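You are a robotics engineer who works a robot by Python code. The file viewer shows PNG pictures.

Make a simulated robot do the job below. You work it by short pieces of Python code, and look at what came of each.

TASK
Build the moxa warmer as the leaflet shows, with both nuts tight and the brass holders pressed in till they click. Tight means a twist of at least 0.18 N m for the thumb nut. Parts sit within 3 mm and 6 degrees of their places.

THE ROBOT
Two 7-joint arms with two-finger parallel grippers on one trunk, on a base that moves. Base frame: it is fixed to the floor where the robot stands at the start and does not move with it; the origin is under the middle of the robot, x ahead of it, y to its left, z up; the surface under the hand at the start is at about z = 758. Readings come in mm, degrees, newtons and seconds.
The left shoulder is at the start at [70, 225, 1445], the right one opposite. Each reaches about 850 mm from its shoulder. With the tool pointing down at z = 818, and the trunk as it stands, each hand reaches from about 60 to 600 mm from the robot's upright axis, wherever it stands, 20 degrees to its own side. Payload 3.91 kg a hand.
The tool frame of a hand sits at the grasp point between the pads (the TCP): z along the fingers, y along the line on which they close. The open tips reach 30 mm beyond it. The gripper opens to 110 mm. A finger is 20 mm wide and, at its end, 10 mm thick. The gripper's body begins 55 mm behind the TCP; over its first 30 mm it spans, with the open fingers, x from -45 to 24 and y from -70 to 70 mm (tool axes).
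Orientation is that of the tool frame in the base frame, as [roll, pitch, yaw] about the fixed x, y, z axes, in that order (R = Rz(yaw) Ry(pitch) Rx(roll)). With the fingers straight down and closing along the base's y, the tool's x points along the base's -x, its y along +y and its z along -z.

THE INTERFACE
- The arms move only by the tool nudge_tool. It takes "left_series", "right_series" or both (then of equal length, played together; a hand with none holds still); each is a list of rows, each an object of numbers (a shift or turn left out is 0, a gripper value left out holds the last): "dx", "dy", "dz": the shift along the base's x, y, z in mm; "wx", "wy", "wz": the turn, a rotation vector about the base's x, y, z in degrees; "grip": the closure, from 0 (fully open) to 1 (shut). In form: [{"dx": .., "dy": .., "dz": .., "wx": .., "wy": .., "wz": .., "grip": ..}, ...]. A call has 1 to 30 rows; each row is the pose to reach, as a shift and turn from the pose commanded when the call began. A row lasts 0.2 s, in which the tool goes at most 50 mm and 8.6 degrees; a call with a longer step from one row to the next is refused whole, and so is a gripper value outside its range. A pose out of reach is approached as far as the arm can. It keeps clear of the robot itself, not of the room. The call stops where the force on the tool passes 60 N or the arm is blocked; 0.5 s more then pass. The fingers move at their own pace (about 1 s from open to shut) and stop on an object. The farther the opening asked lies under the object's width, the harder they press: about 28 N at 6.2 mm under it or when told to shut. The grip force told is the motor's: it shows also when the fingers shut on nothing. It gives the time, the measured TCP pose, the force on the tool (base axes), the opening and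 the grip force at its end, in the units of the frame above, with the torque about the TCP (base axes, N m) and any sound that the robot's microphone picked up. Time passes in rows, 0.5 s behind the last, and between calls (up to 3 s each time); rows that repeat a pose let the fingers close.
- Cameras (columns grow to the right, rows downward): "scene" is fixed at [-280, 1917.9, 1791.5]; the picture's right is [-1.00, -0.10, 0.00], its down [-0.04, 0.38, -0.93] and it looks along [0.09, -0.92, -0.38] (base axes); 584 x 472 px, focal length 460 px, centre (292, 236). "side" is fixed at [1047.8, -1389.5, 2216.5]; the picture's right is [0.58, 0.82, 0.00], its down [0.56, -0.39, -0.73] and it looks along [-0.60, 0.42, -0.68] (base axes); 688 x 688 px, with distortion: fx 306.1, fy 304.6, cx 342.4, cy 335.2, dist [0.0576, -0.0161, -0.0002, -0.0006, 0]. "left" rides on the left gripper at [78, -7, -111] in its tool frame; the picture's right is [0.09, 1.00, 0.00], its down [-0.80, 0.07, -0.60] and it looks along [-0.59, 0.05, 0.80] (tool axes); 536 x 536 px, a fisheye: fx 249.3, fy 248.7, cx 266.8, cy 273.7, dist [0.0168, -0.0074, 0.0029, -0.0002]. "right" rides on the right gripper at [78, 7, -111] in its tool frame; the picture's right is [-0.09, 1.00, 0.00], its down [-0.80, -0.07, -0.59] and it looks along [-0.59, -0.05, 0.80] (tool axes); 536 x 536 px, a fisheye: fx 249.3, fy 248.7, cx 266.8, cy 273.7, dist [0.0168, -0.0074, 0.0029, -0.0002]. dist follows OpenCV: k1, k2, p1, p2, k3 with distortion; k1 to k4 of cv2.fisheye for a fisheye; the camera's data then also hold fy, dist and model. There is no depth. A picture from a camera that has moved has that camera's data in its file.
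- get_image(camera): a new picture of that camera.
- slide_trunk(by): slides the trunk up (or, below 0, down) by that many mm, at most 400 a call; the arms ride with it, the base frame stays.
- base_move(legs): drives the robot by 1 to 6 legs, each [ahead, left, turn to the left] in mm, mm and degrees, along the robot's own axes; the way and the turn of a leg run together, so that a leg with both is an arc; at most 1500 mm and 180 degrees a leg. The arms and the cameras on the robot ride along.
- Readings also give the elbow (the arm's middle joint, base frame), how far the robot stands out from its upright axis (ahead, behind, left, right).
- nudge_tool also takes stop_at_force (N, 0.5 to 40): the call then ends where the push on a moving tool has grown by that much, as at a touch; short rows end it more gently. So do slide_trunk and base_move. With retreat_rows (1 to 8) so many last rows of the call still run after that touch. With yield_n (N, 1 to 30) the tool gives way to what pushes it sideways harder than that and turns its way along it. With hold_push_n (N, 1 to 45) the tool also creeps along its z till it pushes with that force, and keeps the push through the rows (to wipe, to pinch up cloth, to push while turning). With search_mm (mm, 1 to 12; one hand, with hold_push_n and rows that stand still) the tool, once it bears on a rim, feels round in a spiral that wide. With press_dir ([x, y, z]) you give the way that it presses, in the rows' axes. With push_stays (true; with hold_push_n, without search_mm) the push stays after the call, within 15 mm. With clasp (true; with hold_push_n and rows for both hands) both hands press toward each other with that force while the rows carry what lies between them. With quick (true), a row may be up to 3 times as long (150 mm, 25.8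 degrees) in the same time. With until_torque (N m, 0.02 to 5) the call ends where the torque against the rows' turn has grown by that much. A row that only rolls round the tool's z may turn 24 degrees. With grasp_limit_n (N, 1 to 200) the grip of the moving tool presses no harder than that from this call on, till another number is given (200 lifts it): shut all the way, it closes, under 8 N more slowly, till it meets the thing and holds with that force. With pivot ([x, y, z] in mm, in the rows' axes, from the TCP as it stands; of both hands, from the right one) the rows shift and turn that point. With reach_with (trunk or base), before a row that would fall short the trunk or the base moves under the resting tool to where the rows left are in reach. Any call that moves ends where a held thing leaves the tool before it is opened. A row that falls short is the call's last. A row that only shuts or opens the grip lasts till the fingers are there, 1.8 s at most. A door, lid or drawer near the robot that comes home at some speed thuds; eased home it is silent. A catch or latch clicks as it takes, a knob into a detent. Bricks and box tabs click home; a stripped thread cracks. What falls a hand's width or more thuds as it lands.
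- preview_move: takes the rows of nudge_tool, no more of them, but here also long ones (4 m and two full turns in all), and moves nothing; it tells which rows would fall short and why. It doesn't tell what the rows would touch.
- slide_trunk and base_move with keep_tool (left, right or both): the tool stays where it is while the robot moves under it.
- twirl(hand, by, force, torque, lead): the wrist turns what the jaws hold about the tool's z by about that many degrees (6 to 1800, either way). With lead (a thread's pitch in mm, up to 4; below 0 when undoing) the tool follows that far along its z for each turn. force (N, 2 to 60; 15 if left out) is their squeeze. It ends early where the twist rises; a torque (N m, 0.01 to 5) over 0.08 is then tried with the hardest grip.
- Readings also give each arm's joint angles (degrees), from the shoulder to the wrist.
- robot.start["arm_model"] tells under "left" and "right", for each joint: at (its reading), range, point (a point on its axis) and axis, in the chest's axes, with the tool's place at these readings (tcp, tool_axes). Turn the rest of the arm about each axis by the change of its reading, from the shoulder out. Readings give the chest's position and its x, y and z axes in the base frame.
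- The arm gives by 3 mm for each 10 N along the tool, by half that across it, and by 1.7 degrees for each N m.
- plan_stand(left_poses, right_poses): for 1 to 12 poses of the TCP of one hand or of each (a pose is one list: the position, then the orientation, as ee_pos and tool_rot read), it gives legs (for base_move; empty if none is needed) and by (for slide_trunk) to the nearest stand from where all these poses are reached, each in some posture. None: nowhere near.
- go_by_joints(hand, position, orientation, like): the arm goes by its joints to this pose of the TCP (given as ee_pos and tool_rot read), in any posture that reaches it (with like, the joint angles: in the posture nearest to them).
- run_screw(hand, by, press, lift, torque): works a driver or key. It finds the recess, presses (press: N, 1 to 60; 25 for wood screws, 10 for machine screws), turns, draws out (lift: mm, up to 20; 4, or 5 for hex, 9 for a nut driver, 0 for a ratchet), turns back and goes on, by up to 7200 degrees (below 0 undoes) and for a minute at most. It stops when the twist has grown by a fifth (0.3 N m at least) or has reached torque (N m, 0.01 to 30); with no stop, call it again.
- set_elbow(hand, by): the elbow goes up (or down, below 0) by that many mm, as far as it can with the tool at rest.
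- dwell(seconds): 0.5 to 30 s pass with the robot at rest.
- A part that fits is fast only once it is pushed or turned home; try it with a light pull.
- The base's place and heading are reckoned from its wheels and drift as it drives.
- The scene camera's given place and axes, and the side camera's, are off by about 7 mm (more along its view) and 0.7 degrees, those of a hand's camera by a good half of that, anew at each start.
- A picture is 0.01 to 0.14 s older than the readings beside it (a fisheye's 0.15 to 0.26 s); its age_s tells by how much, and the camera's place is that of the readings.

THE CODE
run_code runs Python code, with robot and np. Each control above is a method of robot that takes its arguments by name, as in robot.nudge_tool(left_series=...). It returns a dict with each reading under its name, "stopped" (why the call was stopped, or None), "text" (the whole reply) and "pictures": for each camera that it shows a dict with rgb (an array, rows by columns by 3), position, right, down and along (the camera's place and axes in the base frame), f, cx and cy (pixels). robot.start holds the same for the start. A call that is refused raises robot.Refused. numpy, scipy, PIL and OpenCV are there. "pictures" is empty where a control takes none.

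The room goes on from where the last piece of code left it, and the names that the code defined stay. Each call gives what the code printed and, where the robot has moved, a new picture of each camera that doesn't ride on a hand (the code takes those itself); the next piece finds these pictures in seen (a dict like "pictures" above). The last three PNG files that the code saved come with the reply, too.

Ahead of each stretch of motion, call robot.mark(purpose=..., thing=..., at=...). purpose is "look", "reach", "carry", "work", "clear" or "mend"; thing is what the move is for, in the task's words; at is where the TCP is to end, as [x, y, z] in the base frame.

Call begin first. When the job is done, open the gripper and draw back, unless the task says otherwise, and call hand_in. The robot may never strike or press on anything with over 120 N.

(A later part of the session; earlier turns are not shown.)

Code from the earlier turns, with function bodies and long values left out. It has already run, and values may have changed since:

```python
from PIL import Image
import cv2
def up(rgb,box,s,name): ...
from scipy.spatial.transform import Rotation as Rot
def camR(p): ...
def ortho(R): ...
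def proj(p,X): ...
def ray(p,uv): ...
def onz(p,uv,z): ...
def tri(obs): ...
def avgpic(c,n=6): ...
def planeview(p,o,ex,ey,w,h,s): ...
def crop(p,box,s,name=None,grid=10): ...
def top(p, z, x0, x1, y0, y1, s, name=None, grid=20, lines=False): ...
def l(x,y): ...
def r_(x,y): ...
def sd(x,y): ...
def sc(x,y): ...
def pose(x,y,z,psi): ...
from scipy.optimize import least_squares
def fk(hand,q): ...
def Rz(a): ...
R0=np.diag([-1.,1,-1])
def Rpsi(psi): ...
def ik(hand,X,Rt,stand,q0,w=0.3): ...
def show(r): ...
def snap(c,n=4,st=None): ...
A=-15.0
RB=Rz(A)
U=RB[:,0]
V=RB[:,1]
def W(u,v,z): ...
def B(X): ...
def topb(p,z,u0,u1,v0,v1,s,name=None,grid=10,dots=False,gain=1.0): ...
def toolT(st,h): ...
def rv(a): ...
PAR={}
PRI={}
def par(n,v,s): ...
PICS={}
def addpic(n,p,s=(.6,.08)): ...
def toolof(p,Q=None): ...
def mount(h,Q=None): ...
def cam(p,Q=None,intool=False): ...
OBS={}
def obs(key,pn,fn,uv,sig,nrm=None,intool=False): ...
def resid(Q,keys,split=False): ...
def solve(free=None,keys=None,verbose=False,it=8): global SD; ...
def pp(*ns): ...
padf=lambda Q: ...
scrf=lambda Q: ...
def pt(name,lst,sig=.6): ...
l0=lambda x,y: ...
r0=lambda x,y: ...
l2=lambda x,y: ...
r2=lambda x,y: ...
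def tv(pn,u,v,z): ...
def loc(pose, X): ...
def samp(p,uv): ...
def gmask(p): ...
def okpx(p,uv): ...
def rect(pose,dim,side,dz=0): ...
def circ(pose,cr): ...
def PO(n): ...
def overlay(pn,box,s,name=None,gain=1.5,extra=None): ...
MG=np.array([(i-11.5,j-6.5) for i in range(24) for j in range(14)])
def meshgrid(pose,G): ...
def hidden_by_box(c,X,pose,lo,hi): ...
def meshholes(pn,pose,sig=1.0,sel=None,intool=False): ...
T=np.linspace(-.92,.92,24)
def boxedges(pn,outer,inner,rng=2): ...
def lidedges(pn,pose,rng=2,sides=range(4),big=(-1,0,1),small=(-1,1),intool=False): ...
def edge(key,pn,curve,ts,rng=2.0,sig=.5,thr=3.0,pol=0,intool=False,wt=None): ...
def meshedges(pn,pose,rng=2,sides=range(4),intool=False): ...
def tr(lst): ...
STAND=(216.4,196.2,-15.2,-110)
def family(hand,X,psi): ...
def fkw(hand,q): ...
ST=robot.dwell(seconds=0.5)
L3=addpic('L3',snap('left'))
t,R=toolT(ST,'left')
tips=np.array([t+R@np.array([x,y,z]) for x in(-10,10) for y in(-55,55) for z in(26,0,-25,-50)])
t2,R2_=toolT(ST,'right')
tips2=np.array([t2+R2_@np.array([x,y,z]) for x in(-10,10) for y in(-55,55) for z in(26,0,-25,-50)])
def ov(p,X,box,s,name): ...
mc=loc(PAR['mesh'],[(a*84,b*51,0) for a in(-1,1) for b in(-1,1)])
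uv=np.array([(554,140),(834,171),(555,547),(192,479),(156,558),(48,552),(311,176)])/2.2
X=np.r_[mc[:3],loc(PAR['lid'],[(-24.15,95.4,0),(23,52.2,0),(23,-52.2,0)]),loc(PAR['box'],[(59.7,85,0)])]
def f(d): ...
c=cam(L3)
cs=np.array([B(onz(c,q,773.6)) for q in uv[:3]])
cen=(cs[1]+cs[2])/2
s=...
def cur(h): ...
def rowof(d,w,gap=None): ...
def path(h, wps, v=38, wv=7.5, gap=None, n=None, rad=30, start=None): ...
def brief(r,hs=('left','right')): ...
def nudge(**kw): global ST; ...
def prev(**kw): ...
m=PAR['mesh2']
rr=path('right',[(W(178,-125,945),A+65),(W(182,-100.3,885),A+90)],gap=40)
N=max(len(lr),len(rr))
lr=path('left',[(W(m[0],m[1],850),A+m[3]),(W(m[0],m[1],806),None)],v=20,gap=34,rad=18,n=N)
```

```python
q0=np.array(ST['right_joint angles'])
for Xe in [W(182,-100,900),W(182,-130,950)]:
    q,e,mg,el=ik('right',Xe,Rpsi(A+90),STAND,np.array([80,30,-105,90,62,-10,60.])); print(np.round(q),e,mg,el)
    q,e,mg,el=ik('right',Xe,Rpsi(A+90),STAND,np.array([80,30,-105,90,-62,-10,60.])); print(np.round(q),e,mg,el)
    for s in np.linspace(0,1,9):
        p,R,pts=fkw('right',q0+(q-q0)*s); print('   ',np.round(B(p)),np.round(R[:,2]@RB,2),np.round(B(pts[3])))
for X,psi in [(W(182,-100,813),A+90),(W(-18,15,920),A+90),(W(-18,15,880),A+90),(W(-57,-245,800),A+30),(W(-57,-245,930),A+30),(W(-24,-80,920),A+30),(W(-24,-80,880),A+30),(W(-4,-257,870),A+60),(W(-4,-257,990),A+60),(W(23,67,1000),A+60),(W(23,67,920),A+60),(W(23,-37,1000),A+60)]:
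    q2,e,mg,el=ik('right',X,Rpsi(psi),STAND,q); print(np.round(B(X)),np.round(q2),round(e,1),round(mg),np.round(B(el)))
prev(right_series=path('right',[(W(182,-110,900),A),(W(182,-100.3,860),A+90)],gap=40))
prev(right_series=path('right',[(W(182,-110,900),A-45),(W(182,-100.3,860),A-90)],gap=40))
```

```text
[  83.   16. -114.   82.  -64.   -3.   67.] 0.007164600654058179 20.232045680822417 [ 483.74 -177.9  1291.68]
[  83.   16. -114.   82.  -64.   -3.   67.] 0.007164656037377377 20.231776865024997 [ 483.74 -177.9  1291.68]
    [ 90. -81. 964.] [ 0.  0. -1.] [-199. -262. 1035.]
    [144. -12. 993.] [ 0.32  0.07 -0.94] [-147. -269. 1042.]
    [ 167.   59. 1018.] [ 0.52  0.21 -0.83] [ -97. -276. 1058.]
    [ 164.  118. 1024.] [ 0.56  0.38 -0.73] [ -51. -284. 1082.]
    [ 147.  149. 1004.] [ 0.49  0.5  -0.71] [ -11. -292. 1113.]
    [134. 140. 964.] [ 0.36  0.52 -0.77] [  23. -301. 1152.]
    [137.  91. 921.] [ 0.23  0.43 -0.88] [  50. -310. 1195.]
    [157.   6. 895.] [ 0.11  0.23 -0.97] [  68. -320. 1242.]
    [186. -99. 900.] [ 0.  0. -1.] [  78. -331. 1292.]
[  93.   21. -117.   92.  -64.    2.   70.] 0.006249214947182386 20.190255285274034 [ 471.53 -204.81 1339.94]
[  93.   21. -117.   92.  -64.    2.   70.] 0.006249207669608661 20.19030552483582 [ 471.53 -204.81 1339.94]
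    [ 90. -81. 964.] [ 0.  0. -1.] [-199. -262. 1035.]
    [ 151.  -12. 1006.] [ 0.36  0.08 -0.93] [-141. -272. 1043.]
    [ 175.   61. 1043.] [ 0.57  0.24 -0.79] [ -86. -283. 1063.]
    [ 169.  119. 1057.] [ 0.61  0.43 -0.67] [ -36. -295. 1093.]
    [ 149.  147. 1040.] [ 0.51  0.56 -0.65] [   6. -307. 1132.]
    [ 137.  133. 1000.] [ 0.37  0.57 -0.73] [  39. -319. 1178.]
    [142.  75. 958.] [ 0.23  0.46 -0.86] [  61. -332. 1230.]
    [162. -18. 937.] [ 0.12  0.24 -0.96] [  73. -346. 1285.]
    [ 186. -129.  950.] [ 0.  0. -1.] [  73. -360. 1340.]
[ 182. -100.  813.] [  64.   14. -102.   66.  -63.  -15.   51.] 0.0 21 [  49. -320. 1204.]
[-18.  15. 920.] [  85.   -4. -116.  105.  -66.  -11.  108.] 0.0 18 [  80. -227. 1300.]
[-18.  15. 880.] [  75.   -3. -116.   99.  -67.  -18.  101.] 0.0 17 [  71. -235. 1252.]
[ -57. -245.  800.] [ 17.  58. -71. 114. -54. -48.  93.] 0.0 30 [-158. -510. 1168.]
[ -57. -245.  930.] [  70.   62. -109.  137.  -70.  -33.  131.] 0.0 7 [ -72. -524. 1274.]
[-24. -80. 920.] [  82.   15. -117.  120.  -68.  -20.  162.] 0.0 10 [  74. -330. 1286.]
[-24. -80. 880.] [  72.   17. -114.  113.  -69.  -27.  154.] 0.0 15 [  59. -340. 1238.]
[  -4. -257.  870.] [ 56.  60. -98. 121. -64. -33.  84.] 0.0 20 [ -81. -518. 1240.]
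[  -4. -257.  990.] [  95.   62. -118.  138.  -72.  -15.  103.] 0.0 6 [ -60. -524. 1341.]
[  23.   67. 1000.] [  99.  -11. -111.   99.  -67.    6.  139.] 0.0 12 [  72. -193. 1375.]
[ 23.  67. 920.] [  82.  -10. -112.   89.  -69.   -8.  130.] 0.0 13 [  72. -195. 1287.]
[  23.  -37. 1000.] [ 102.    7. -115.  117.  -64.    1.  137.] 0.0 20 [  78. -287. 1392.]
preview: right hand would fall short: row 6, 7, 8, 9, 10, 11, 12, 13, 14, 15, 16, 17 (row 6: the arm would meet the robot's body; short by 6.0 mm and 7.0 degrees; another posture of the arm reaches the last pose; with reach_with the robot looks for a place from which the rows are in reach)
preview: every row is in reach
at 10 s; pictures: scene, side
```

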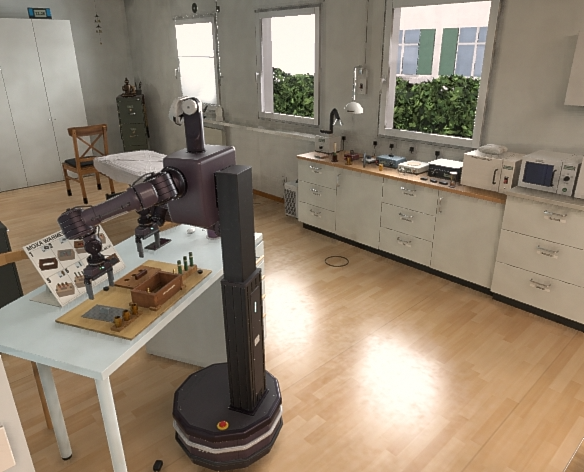

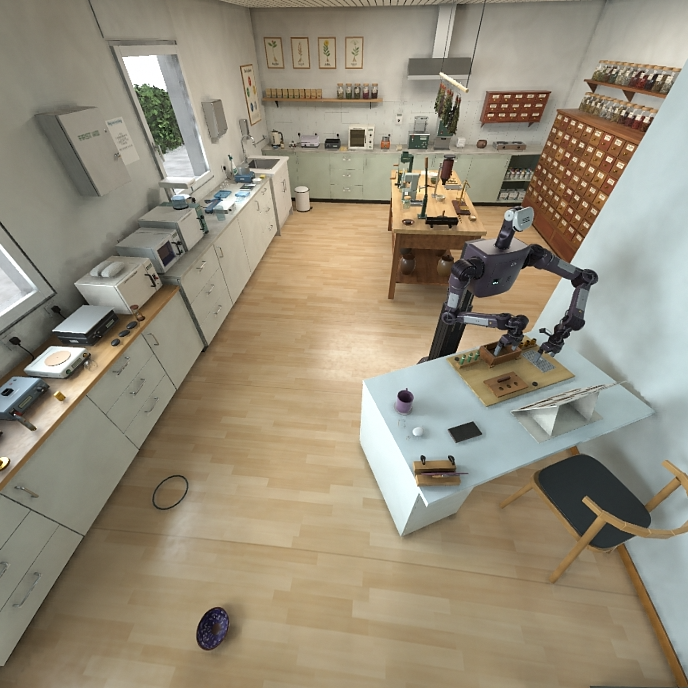

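```python
for z in (860,845):
    for w in ([(W(182,-100,z),A),(W(182,-100.3,z-1),A+90)],[(W(150,-230,z),A),(W(160,-230,z),A+60),(W(182,-100.3,z),A+90)]):
        prev(right_series=path('right',w,gap=40))
def selfmotion(hand,X,psi,q,zs):
    Xc=Rz(STAND[2]).T@(np.array(X)-np.array([STAND[0]+4,STAND[1],1445+STAND[3]])); Rc=Rz(STAND[2]).T@Rpsi(psi); q=np.array(q,float)
    for ze in zs:
        def f(q):
            p,R,pts=fk(hand,q); return np.r_[p-Xc,200*Rot.from_matrix(R@Rc.T).as_rotvec(),pts[3,2]+1335-ze]
        q=least_squares(f,q).x; print('  ',ze,np.round(q),round(np.linalg.norm(f(q)),1))
for X in [W(182,-100,860),W(182,-100,840),W(182,-100,813),W(-57,-245,800)]:
    print(B(X)); selfmotion('right',X,A,[64,14,-102,66,-63,-15,141],[1200,1160,1120,1090,1070,1060,1050])
```

```text
preview: right hand would fall short: row 10, 14, 15, 16, 17 (row 10: the arm would meet the robot's body; short by 0.0 mm and 6.0 degrees; another posture of the arm reaches the last pose; with reach_with the robot looks for a place from which the rows are in reach)
preview: right hand would fall short: row 7, 8, 9, 10, 11, 12, 13, 14, 15, 16, 17, 18, 19 (row 7: the arm would meet the robot's body; short by 7.0 mm and 6.0 degrees; another posture of the arm reaches the last pose; with reach_with the robot looks for a place from which the rows are in reach)
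preview: every row is in reach
preview: every row is in reach
[ 182. -100.  860.]
   1200 [ 62.  18. -90.  74. -74. -23. 142.] 0.0
   1160 [ 52.  17. -73.  71. -81. -35. 135.] 0.0
   1120 [ 41.  13. -53.  69. -88. -51. 128.] 0.0
   1090 [ 32.   6. -34.  66. -93. -69. 120.] 0.0
   1070 [ 24.  -5. -12.  66. -94. -90. 107.] 0.0
   1060 [ 18.  -8.  -8.  71. -81. -95.  90.] 0.0
   1050 [ 13.  -7. -10.  78. -57. -95.  69.] 0.0
[ 182. -100.  840.]
   1200 [ 63.  17. -94.  71. -70. -21. 141.] 0.0
   1160 [ 52.  17. -76.  69. -76. -33. 133.] 0.0
   1120 [ 41.  14. -56.  66. -82. -49. 124.] 0.0
   1090 [ 32.   8. -38.  65. -85. -65. 115.] 0.0
   1070 [ 24.   1. -23.  66. -83. -80. 103.] 0.0
   1060 [ 20.  -2. -16.  69. -75. -86.  90.] 0.0
   1050 [ 14.  -4. -14.  75. -55. -90.  70.] 0.0
[ 182. -100.  813.]
   1200 [  63.   15. -101.   67.  -64.  -17.  141.] 0.0
   1160 [ 53.  16. -82.  65. -70. -30. 131.] 0.0
   1120 [ 41.  14. -61.  63. -75. -47. 120.] 0.0
   1090 [ 32.   9. -43.  63. -75. -62. 108.] 0.0
   1070 [ 25.   5. -29.  65. -71. -74.  95.] 0.0
   1060 [ 20.   2. -23.  67. -64. -79.  84.] 0.0
   1050 [ 15.  -1. -19.  72. -47. -84.  66.] 0.0
[ -57. -245.  800.]
   1200 [  41.   58. -100.  115.  -48.  -43.  132.] 0.0
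   1160 [  9.  57. -62. 115. -55. -50. 119.] 0.0
   1120 [-17.  45. -30. 114. -60. -59. 102.] 0.0
   1090 [-34.  20.  -5. 115. -50. -72.  64.] 1.5
   1070 [-30.  17.  -3. 112. -65. -75.  74.] 12.0
   1060 [-28.  15.  -1. 111. -74. -76.  80.] 17.1
   1050 [-25.  11.   1. 109. -84. -79.  86.] 22.0
at 10 s; pictures: scene, side
```

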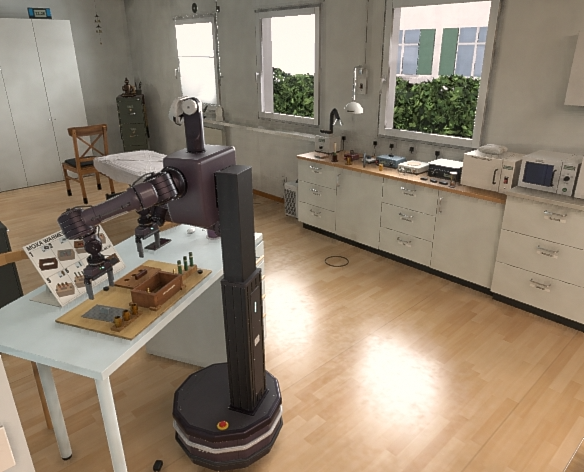

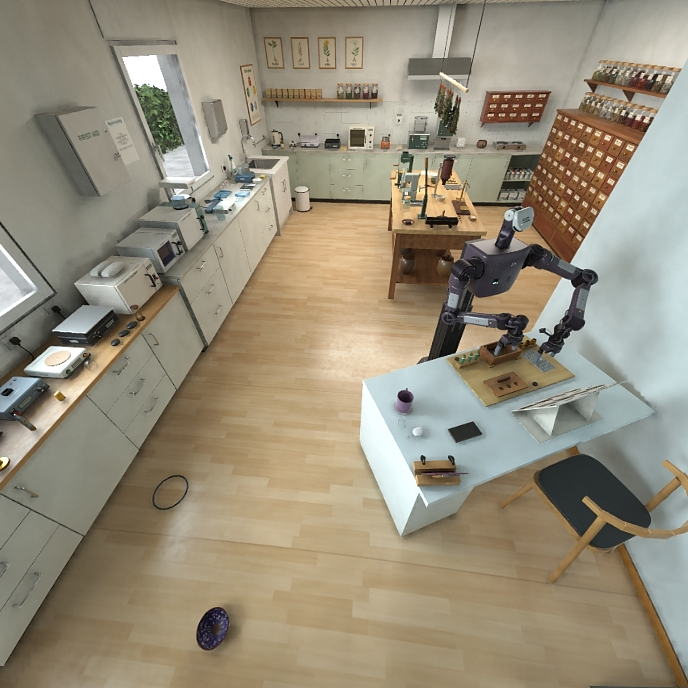

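```python
rr=path('right',[(W(182,-100,846),A+8),(W(182,-100.3,841),A+90)],gap=40,wv=8.2)
lr=path('left',[(W(m[0],m[1],850),A+m[3]),(W(m[0],m[1],806),None)],v=20,gap=34,rad=18,n=len(rr))
if prev(left_series=lr,right_series=rr):
    robot.mark(purpose='reach',thing='mesh',at=W(m[0],m[1],806).tolist())
    nudge(left_series=lr,right_series=rr)
    L4=addpic('L4',snap('left')); R4=addpic('R4',snap('right'))
    overlay('L4',(0,0,536,340),2.2,'a.png',1.2,extra=meshgrid(PO('mesh2'),MG)(PAR)); crop(R4,(0,0,536,340),2.2,'b.png',20)
```

```text
preview: every row is in reach
t 14.5 stopped: None
  left uvz [119.45 215.67 807.2 ] rot [-179.8, 0.0, 168.7] F(uvz) [ 0.06 -0.61 -0.5 ] T [ 0.01 -0.02  0.03] gap 34.1 0.0 q [59.1, 51.1, -99.9, 92.0, -55.4, -20.0, 130.2]
  right uvz [ 181.52 -100.96  841.  ] rot [-179.9, 0.0, -105.1] F(uvz) [ 0.09 -1.11  0.3 ] T [-0.02  0.01  0.02] gap 39.9 0.1 q [10.3, -3.8, -15.1, 80.5, -41.3, -91.6, -33.2]
   left joints allow a turn about the tool's z of : [320.0, -50.0]
   right joints allow a turn about the tool's z of : [220.0, -180.0]
at 14 s; pictures: scene, side, a.png, b.png
```

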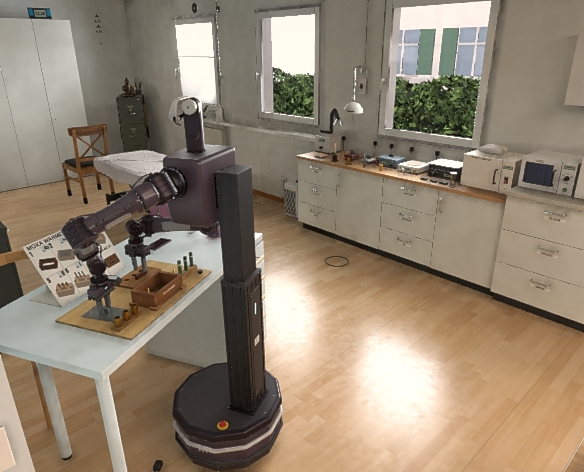

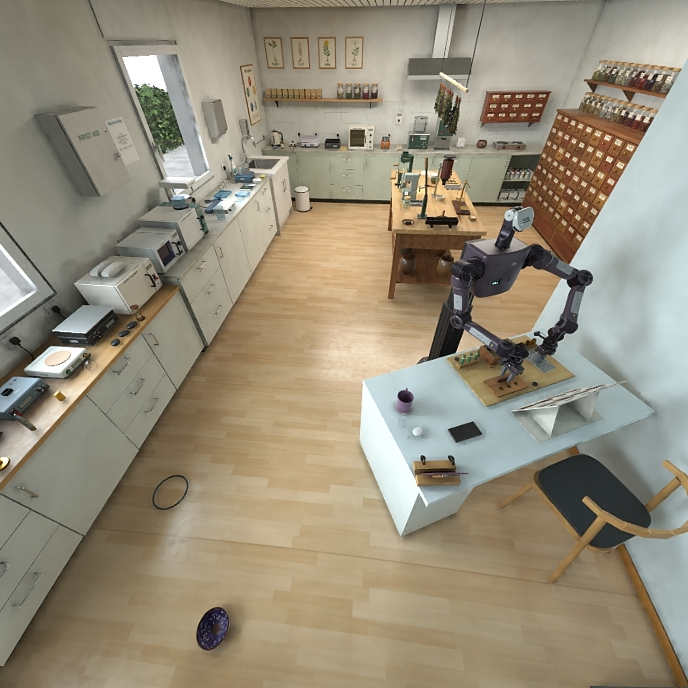

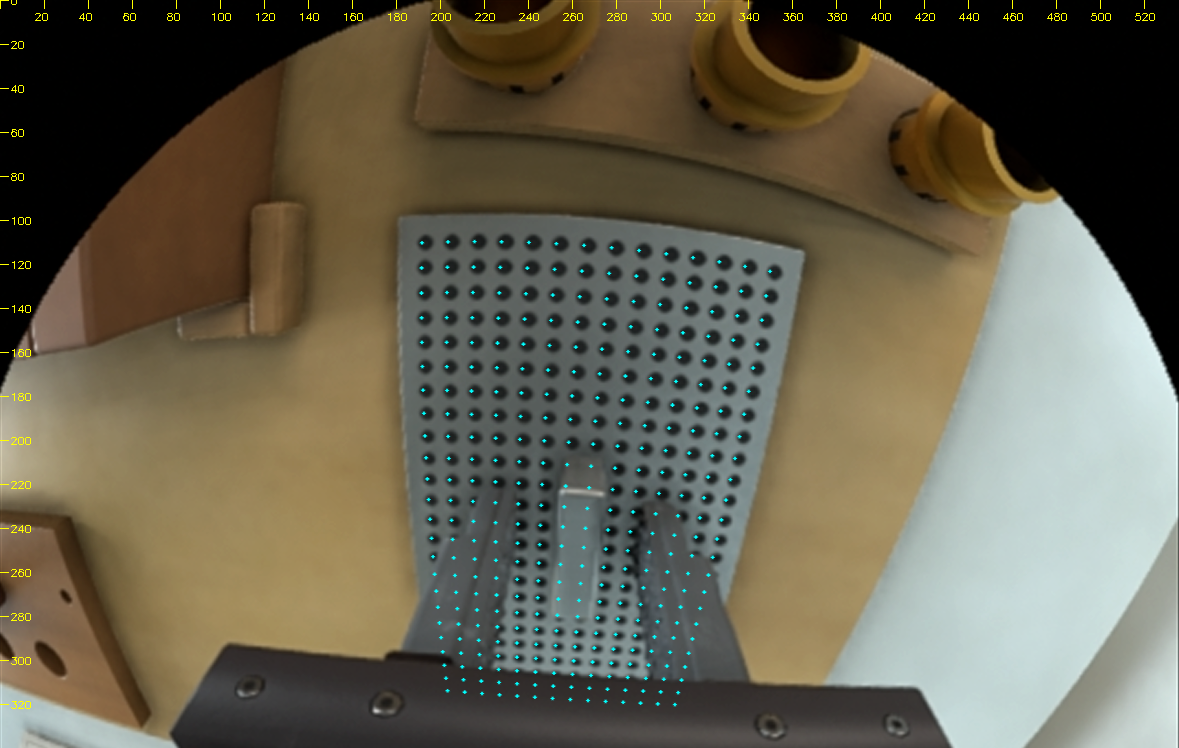

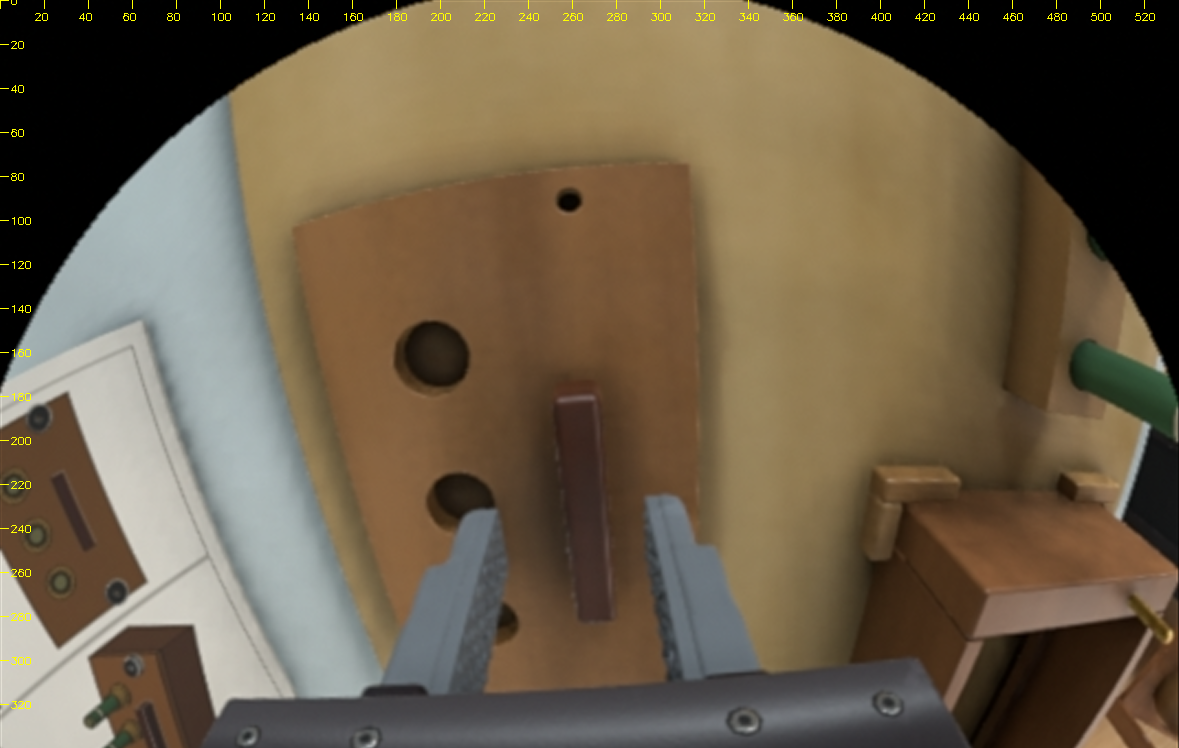

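```python
print(meshholes('L4',PO('mesh2'),sig=1.0)); lidedges('R4',PO('lid'),rng=3,small=(-1,),big=(-1,0),sides=[0,1,2]); solve()
meshedges('L4',PO('mesh2'),2,[0,2,3]); lidedges('R4',PO('lid'),rng=2,small=(-1,),big=(-1,0),sides=[0,1,2]); boxedges('R4',[2],[2]); solve()
pp('mesh2','meshd','box','boxd','lid','lidd','m_left','m_right','d_L4','d_R4')
print(B(toolof(L4)[0]))
b=PAR['box']; X0,Rc=cur('left')
rows=[rowof((0,0,0),(0,0,0),0)]+path('left',[(X0+[0,0,108],None),(W(b[0],b[1],912),A+b[3]-90),(W(b[0],b[1],884),None)],rad=28,wv=8.2)
print(len(rows))
if prev(left_series=rows):
    robot.mark(purpose='carry',thing='mesh',at=W(b[0],b[1],825).tolist())
    nudge(left_series=rows)
    L5=addpic('L5',snap('left')); R5=addpic('R5',snap('right')); crop(L5,(0,0,536,340),2.2,'a.png',20); crop(R5,(0,0,536,400),2.2,'b.png',20)
```

```text
(np.int64(141), array([0.3 , 1.05, 0.  ]))
mesh2 [119.32 214.91 775.7    4.02] +- [0.44 0.35 1.83 0.08]
meshd [83.79 50.95  6.66  6.71  0.18  0.11] +- [0.17 0.12 0.01 0.01 0.12 0.1 ]
box [ -0.27  15.38 840.51   0.06] +- [0.36 0.29 1.81 0.08]
boxd [ 59.46 104.    51.97  84.88] +- [0.12 0.2  0.1  0.13]
lid [200.6  -99.77 782.87  -0.05] +- [0.45 0.34 1.84 0.09]
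lidd [ 59.42 105.02 -25.1   94.87  21.77  51.82  11.69   2.95] +- [0.22 0.22 0.23 0.22 0.2  0.13 0.06 0.11]
m_left [-3.67  2.89  0.04 -0.13  0.16  0.05] +- [0.35 0.14 1.78 0.05 0.08 0.06]
m_right [-2.25  2.53  1.22 -0.35  0.07 -0.15] +- [0.35 0.24 1.78 0.06 0.08 0.07]
d_L4 [-0.26 -0.79  0.04 -0.01  0.    0.01] +- [0.34 0.32 0.37 0.08 0.08 0.06]
d_R4 [ 0.6  -0.62 -0.49  0.05  0.04 -0.04] +- [0.38 0.45 0.39 0.08 0.07 0.07]
[119.41 214.84 807.24]
18
preview: every row is in reach
t 19.1 stopped: None
  left uvz [  0.52  15.05 882.5 ] rot [-179.9, 0.0, 75.5] F(uvz) [ 0.02  0.32 -0.6 ] T [-0.01  0.04 -0.01] gap 11.3 28.1 q [73.9, 21.7, -114.4, 114.1, -67.8, -25.9, 91.1]
   left joints allow a turn about the tool's z of : [280.0, -90.0]
at 19 s; pictures: scene, side, a.png, b.png
```

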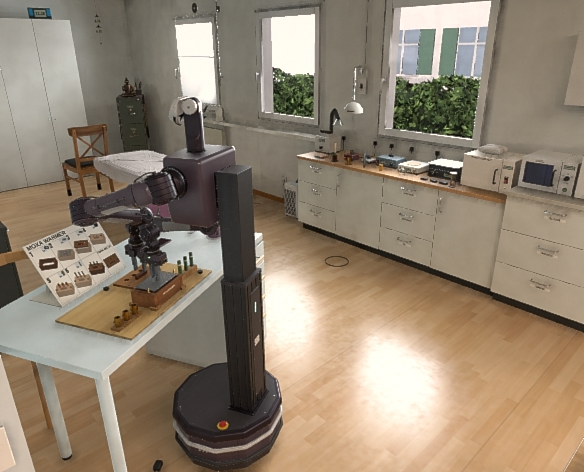

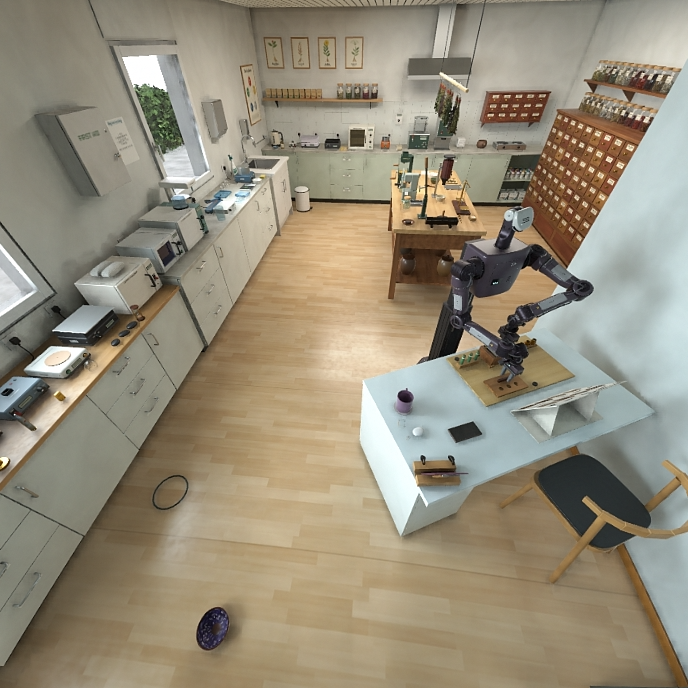

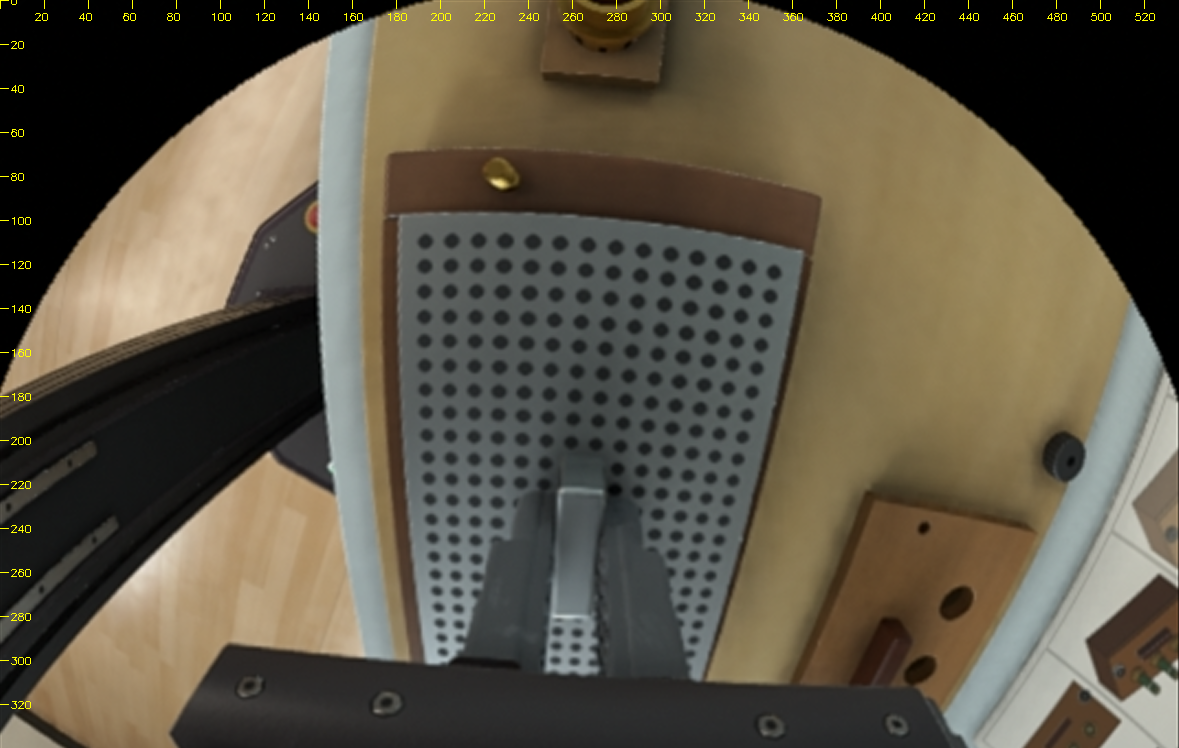

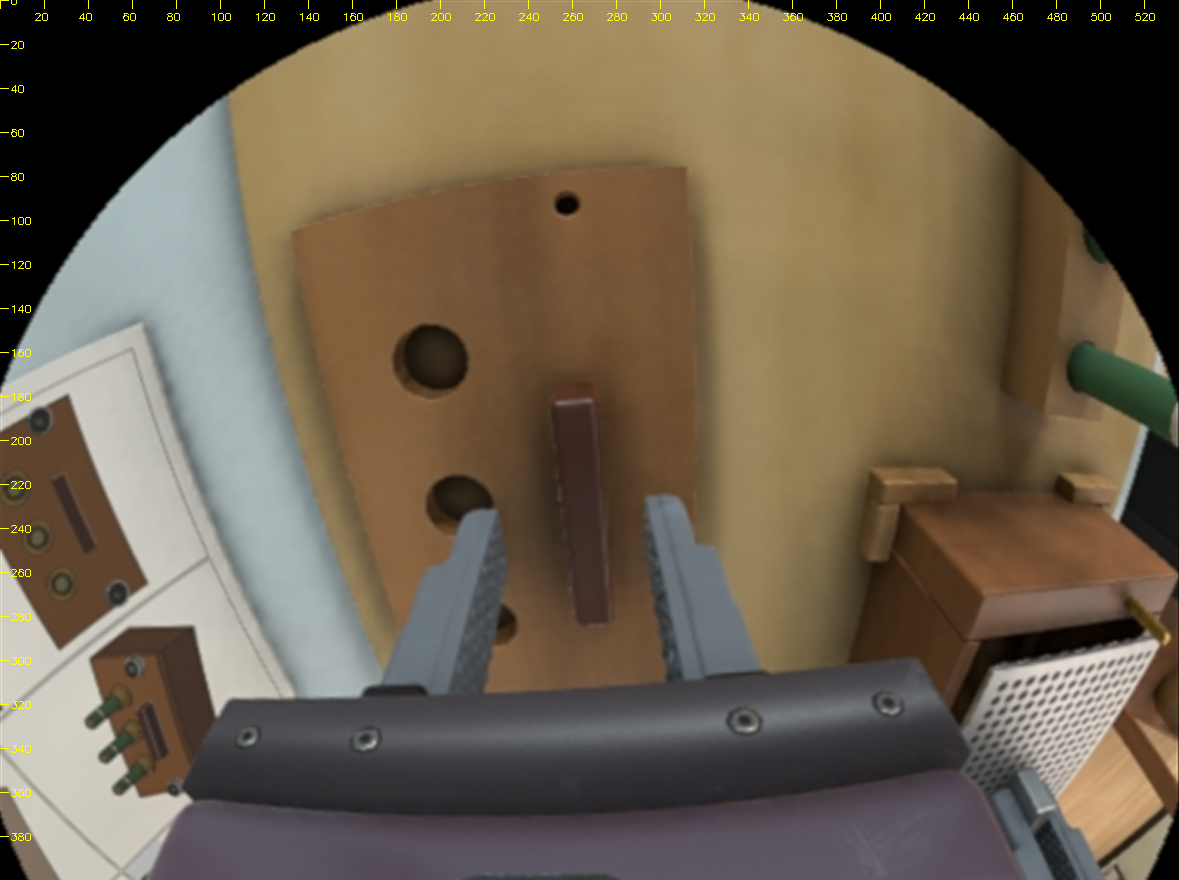

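```python
def HT(n): return lambda Q,X: Q[n][:3]+np.asarray(X,float)@(rv(Q[n][3:])@R0).T
par('meshT',[0,0,31.5,0,0,0],[3,3,3,2,2,2])
print(meshholes('L5',HT('meshT'),intool=True)); boxedges('L5',[0,1,3],[],rng=3); lidedges('L5',PO('lid'),rng=3,small=(1,),big=(1,),sides=[1])
lidedges('R5',PO('lid'),rng=3,small=(-1,),big=(-1,0),sides=[0,1,2])
solve()
meshedges('L5',HT('meshT'),2,[0,2,3],intool=True); boxedges('L5',[0,1,3],[],rng=2); lidedges('L5',PO('lid'),rng=2,small=(1,),big=(1,),sides=[1])
lidedges('R5',PO('lid'),rng=2,small=(-1,),big=(-1,0),sides=[0,1,2]); OBS.pop(('bo2','R4'),None)
for s in (0,1): edge(f'bd{s}','L5',rect(PO('board'),lambda Q:Q['boardd'],s),T,2.5,1.2,thr=15,wt=(-1,0,1))
solve(); pp('meshT','meshd','box','boxd','m_left','m_right','d_L5','d_R5')
for k,e in zip(OBS,resid(PAR,list(OBS),True)):
    if k[1] in('L5',): print(k,len(e),'rms %.2f mean %.2f'%(np.sqrt(np.mean(e**2)),e.mean()))
t,R=toolof(L5); print(B(t),Rot.from_matrix(R@Rpsi(A-90).T).as_rotvec(degrees=True)@RB)
cw=t+HT('meshT')(PAR,[(a*83.8,b_*51,0) for a in(-1,1) for b_ in(-1,1)])@R.T; print(B(cw)-PAR['box'][:3])
overlay('L5',(160,50,400,320),4,'a.png'); overlay('R5',(400,220,536,380),6,'b.png',extra=cw);
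```

```text
(np.int64(159), array([ 0.25, -0.24,  0.  ]))
meshT [ 0.68 -0.06 31.39 -0.26 -0.22 -0.13] +- [0.27 0.14 1.54 0.28 0.29 0.09]
meshd [83.88 51.01  6.66  6.72  0.2   0.04] +- [0.16 0.11 0.01 0.01 0.12 0.08]
box [ -0.61  15.13 840.01   0.08] +- [0.28 0.25 1.56 0.08]
boxd [ 59.43 104.27  51.99  84.81] +- [0.11 0.21 0.09 0.12]
m_left [-3.22  2.75 -0.12 -0.18  0.16  0.01] +- [0.31 0.13 1.53 0.04 0.07 0.06]
m_right [-1.84  2.52  1.18 -0.36  0.05 -0.19] +- [0.31 0.23 1.53 0.05 0.07 0.07]
d_L5 [ 0.34  0.97  2.66 -0.02 -0.08 -0.1 ] +- [0.33 0.36 0.32 0.07 0.07 0.06]
d_R5 [-0.08 -0.83 -0.61 -0.01  0.   -0.02] +- [0.32 0.37 0.39 0.08 0.08 0.07]
('mh', 'L5') 318 rms 0.11 mean 0.01
('me0', 'L5') 24 rms 0.30 mean -0.13
('me2', 'L5') 20 rms 0.27 mean -0.12
('me3', 'L5') 18 rms 0.57 mean -0.25
('bo0', 'L5') 19 rms 0.20 mean 0.09
('bo1', 'L5') 17 rms 0.23 mean -0.08
('bo3', 'L5') 20 rms 0.26 mean 0.19
('ls1', 'L5') 12 rms 0.29 mean 0.14
('lb1', 'L5') 24 rms 0.29 mean 0.13
('bd0', 'L5') 12 rms 0.19 mean -0.08
('bd1', 'L5') 9 rms 0.17 mean 0.10
[  0.6   16.08 885.16] [-0.    0.02  0.4 ]
[[-50.63  84.95  13.22]
 [ 51.36  85.9   13.66]
 [-49.08 -82.64  13.88]
 [ 52.92 -81.7   14.31]]
at 19 s; pictures: a.png, b.png
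```

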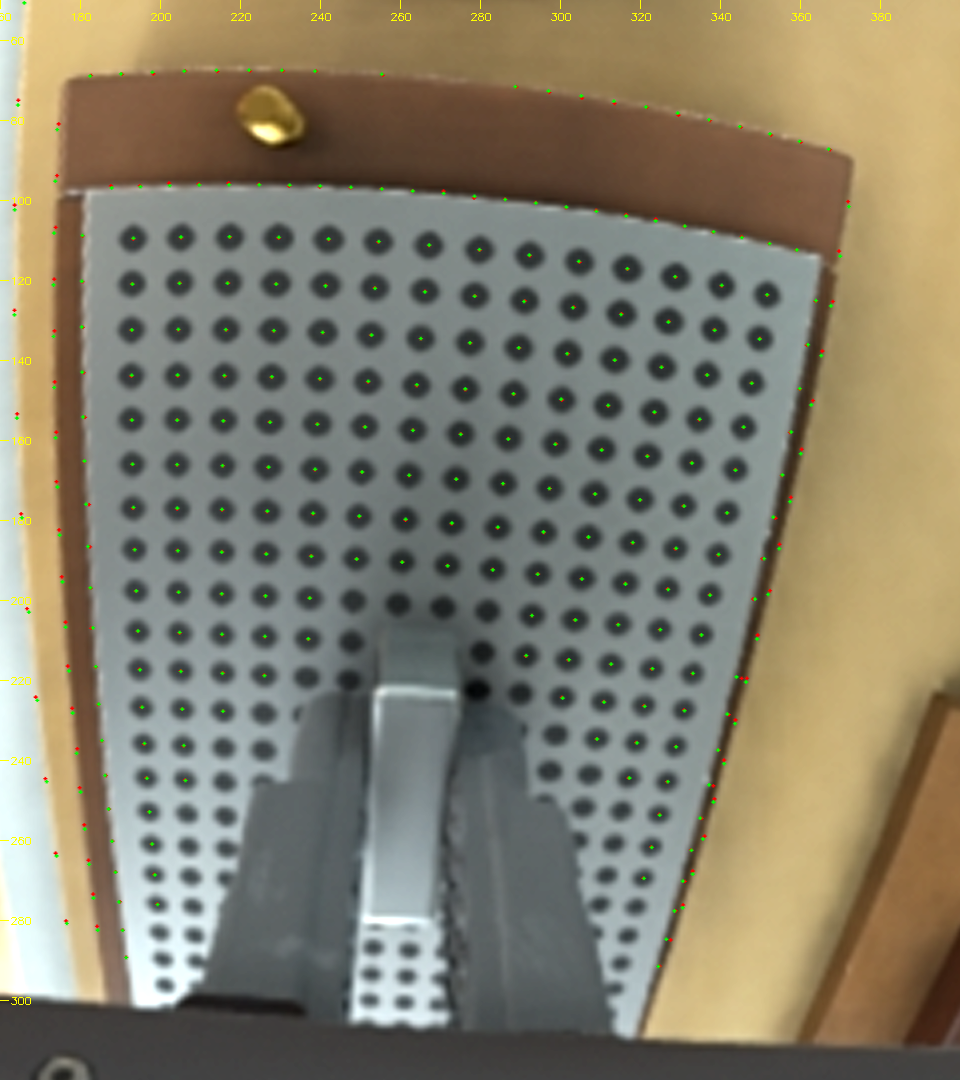

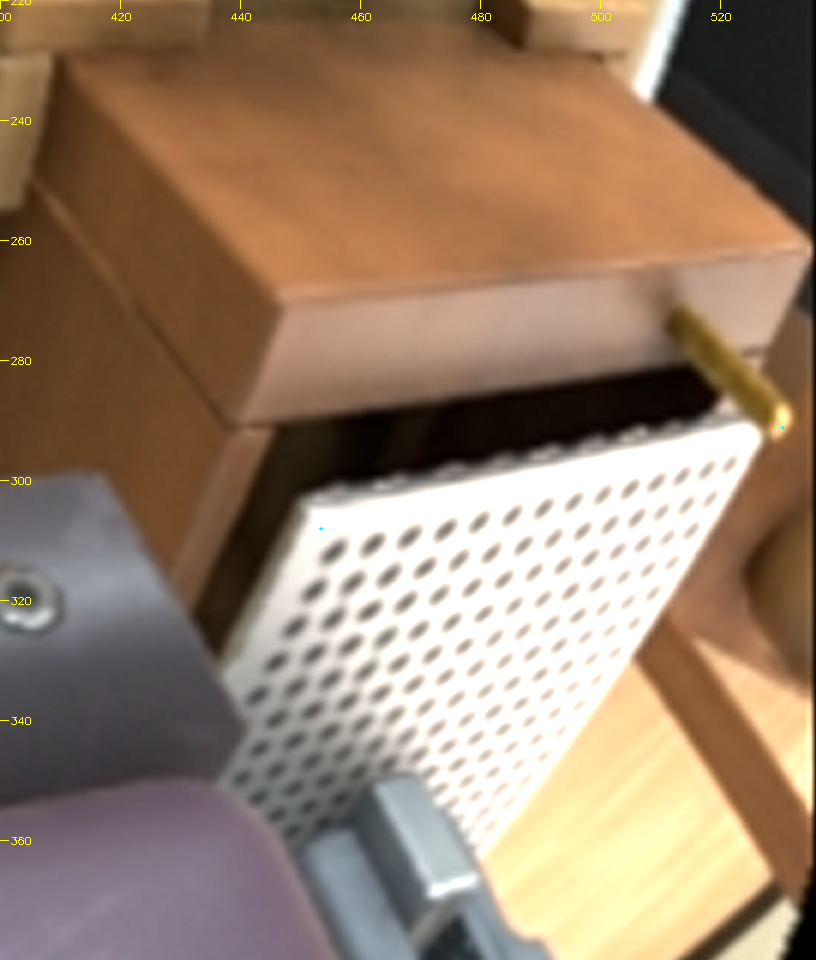

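```python
def HW(pn,n):
    def f(Q,X):
        t,R=toolof(PICS[pn],Q); return t+HT(n)(Q,X)@R.T
    return f
obs('mc','R5',lambda Q:HW('L5','meshT')(Q,[(11.5*Q['meshd'][2]+Q['meshd'][4],6.5*Q['meshd'][3],0),(11.5*Q['meshd'][2]+Q['meshd'][4],-6.5*Q['meshd'][3],0)]),[(400+334/6,220+550/6),(400+750/6,220+455/6)],.3)
OBS.pop(('mc','R5'))
obs('mc','R5',lambda Q:HW('L5','meshT')(Q,[(11.5*Q['meshd'][2]+Q['meshd'][4],6.5*Q['meshd'][3],0)]),[(400+334/6,220+550/6)],.1)
edge('bi2','R5',rect(PO('box'),lambda Q:Q['boxd'][2:],2),T[5:],2,.8)
solve(); print(meshholes('R5',HW('L5','meshT'),sel=lambda G:(G[:,0]>3)&(G[:,1]>-4))); OBS.pop(('mc','R5')); solve()
print(meshholes('R5',HW('L5','meshT'),sel=lambda G:(G[:,0]>3)&(G[:,1]>-6))); solve()
pp('meshT','meshd','box','boxd','m_left','m_right','d_L5','d_R5')
t,R=toolof(L5); cw=HW('L5','meshT')(PAR,[(a*83.8,b_*51,0) for a in(-1,1) for b_ in(-1,1)]); print(B(cw)-PAR['box'][:3])
TT=np.linspace(-1,1,40)
bx=np.concatenate([rect(PO('box'),lambda Q,i=i:Q['boxd'][i:i+2],s)(PAR,TT) for s in range(4) for i in(0,2)])
overlay('L5',(160,50,400,320),4,'a.png',extra=bx); overlay('R5',(400,220,536,380),6,'b.png',1,extra=np.r_[cw,bx]);
```

```text
(np.int64(18), array([-0.1 ,  0.61,  0.  ]))
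(np.int64(33), array([ 0.22, -0.06,  0.  ]))
meshT [ 0.68 -0.02 31.53 -0.26  0.05 -0.15] +- [0.26 0.14 1.54 0.26 0.22 0.09]
meshd [83.9  51.03  6.66  6.72  0.19  0.04] +- [0.16 0.1  0.01 0.01 0.12 0.08]
box [ -0.58  15.13 839.92   0.09] +- [0.28 0.25 1.55 0.08]
boxd [ 59.42 104.33  52.    84.83] +- [0.11 0.19 0.09 0.12]
m_left [-3.17  2.75 -0.16 -0.19  0.15  0.  ] +- [0.31 0.13 1.53 0.04 0.07 0.06]
m_right [-1.75  2.42  1.13 -0.38  0.02 -0.22] +- [0.31 0.23 1.53 0.05 0.07 0.06]
d_L5 [ 0.36  1.02  2.47 -0.02 -0.09 -0.1 ] +- [0.33 0.35 0.3  0.07 0.07 0.06]
d_R5 [-0.16 -0.89 -0.08  0.03  0.06  0.01] +- [0.31 0.36 0.31 0.08 0.07 0.05]
[[-50.64  84.98  13.37]
 [ 51.35  85.97  13.83]
 [-49.02 -82.61  13.22]
 [ 52.98 -81.62  13.67]]
at 19 s; pictures: a.png, b.png
```

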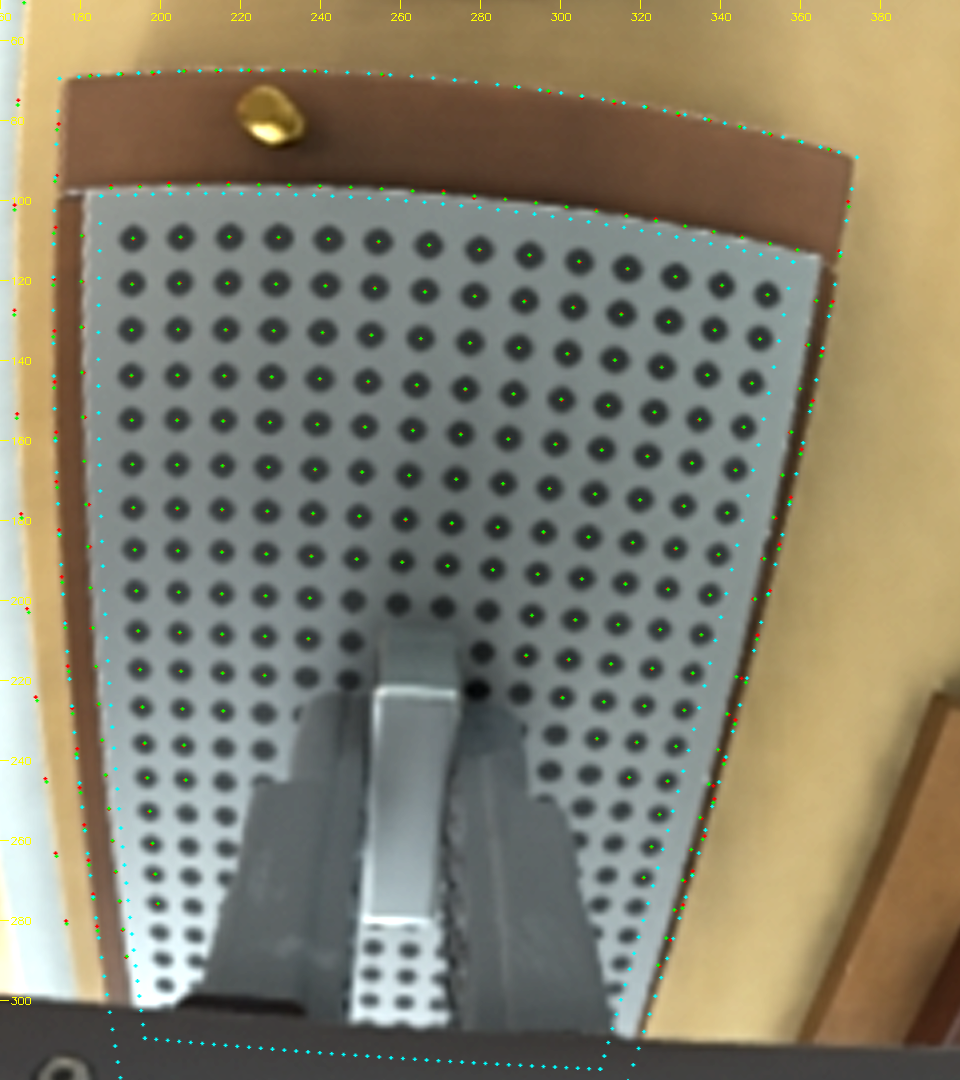

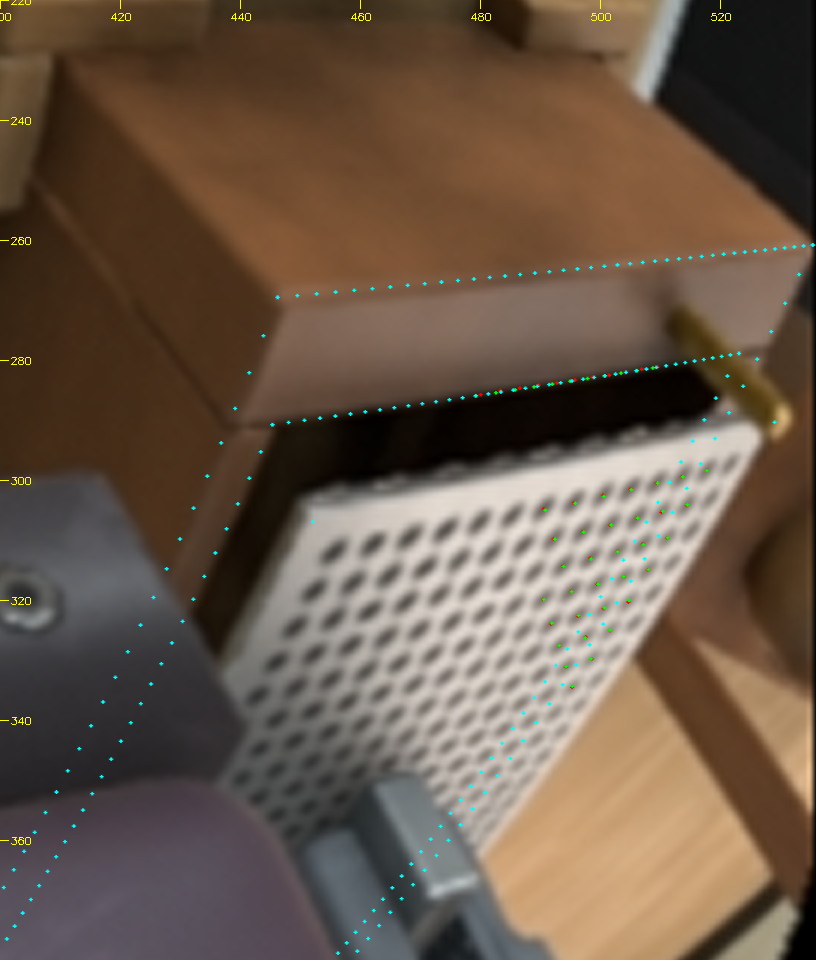

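```python
for n in PICS: PRI['d_'+n]=(np.zeros(6),np.array([1,1,1,.12,.12,.12]))
addpic.__defaults__=((1.0,.12),)
cv2.fillPoly(R5['mask'],[np.array([(425,280),(535,280),(520,345),(446,345),(446,335)],np.int32)],1)
for i in range(3):
    print(meshholes('R5',HW('L5','meshT'),sel=lambda G:(G[:,0]>5),sig=.5)); edge('bi2','R5',rect(PO('box'),lambda Q:Q['boxd'][2:],2),T[5:],2,.5); edge('bi1','R5',rect(PO('box'),lambda Q:Q['boxd'][2:],1),np.linspace(-.98,-.65,10),2,.5); solve()
pp('meshT','meshd','box','boxd','m_left','m_right','d_L5','d_R5')
t,R=toolof(L5); cw=HW('L5','meshT')(PAR,[(a*83.8,b_*51,0) for a in(-1,1) for b_ in(-1,1)]); print(B(cw)-PAR['box'][:3])
bx=np.concatenate([rect(PO('box'),lambda Q,i=i:Q['boxd'][i:i+2],s)(PAR,TT) for s in range(4) for i in(0,2)])
overlay('R5',(400,220,536,380),6,'b.png',1,extra=np.r_[cw,bx]);
```

```text
(np.int64(91), array([ 0.31, -0.24,  0.  ]))
(np.int64(91), array([0.01, 0.  , 0.  ]))
(np.int64(91), array([0.01, 0.  , 0.  ]))
meshT [ 0.34  0.11 31.69  0.04  0.28 -0.18] +- [0.31 0.14 1.54 0.14 0.18 0.09]
meshd [83.84 51.01  6.66  6.71  0.2   0.03] +- [0.18 0.12 0.01 0.01 0.12 0.08]
box [ -0.34  15.14 840.06   0.04] +- [0.41 0.37 1.58 0.09]
boxd [ 59.39 104.4   51.93  84.81] +- [0.13 0.23 0.11 0.15]
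m_left [-3.58  2.79 -0.07 -0.19  0.16 -0.  ] +- [0.34 0.15 1.53 0.05 0.08 0.07]
m_right [-2.13  2.33  1.12 -0.4   0.03 -0.21] +- [0.34 0.25 1.53 0.06 0.08 0.08]
d_L5 [ 0.8   1.48  2.7  -0.02 -0.05 -0.12] +- [0.45 0.47 0.4  0.1  0.09 0.07]
d_R5 [-0.01 -1.1  -0.24  0.06  0.09  0.  ] +- [0.43 0.55 0.41 0.1  0.09 0.07]
[[-50.48  85.18  13.93]
 [ 51.51  86.18  13.78]
 [-48.83 -82.41  13.13]
 [ 53.16 -81.41  12.98]]
at 19 s; pictures: b.png
```

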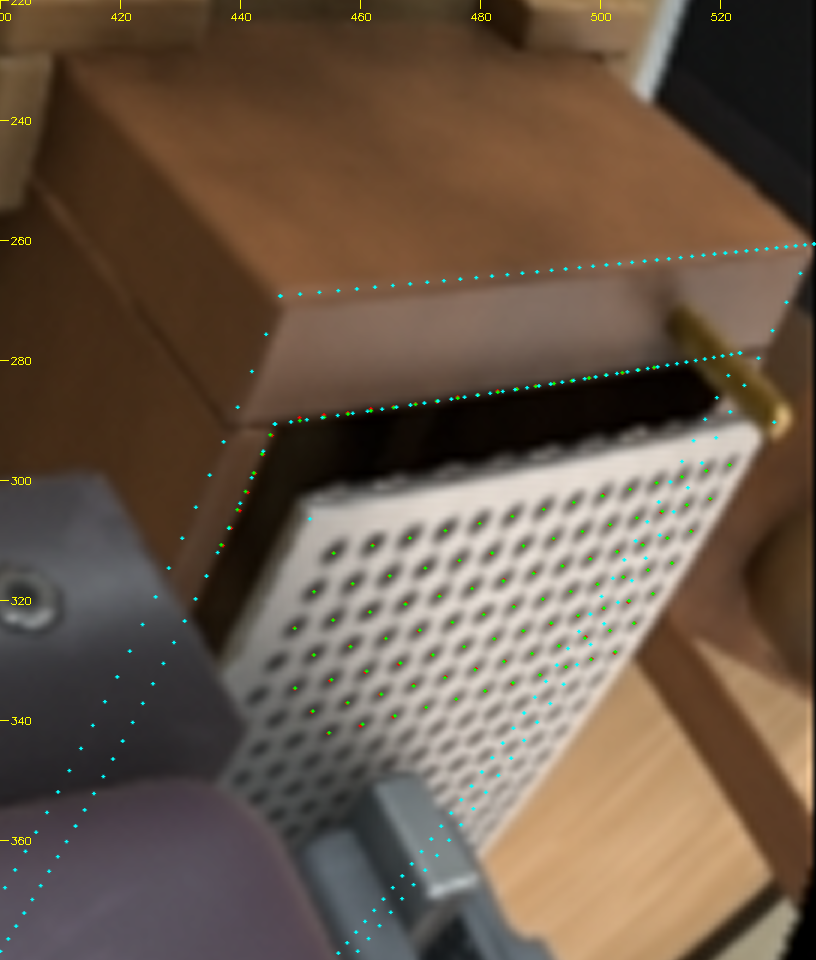

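```python
def D(u,v,z): return U*u+V*v+np.array([0,0,z])
rows=[rowof(D(-1.25,-1.7,-z),(0,0,-.52)) for z in (1.5,4,7,10,13,17,22,27,32,37,42,47,51,54,56,57.5,59,60.5,62)]
nudge(left_series=rows,stop_at_force=4)
L6=addpic('L6',snap('left')); crop(L6,(100,20,436,320),3.5,'a.png',20);
```

```text
t 23.1 stopped: stopped in row 17 (left hand): the force on the tool changed by as much as was asked; the commanded pose now lies on the row's line, as far along as the tool got
  left uvz [ -0.27  12.97 827.5 ] rot [-179.7, 0.0, 74.9] F(uvz) [-0.95 -1.08 -0.4 ] T [0.01 0.01 0.02] gap 11.3 27.9 q [67.8, 20.0, -117.9, 105.2, -60.2, -29.1, 82.8]
   left joints allow a turn about the tool's z of : [270.0, -100.0]
   stopped in row 17 (left hand) : the force on the tool changed by as much as was asked; the commanded pose now lies on the row's line, as far along as the tool got
at 23 s; pictures: scene, side, a.png
```

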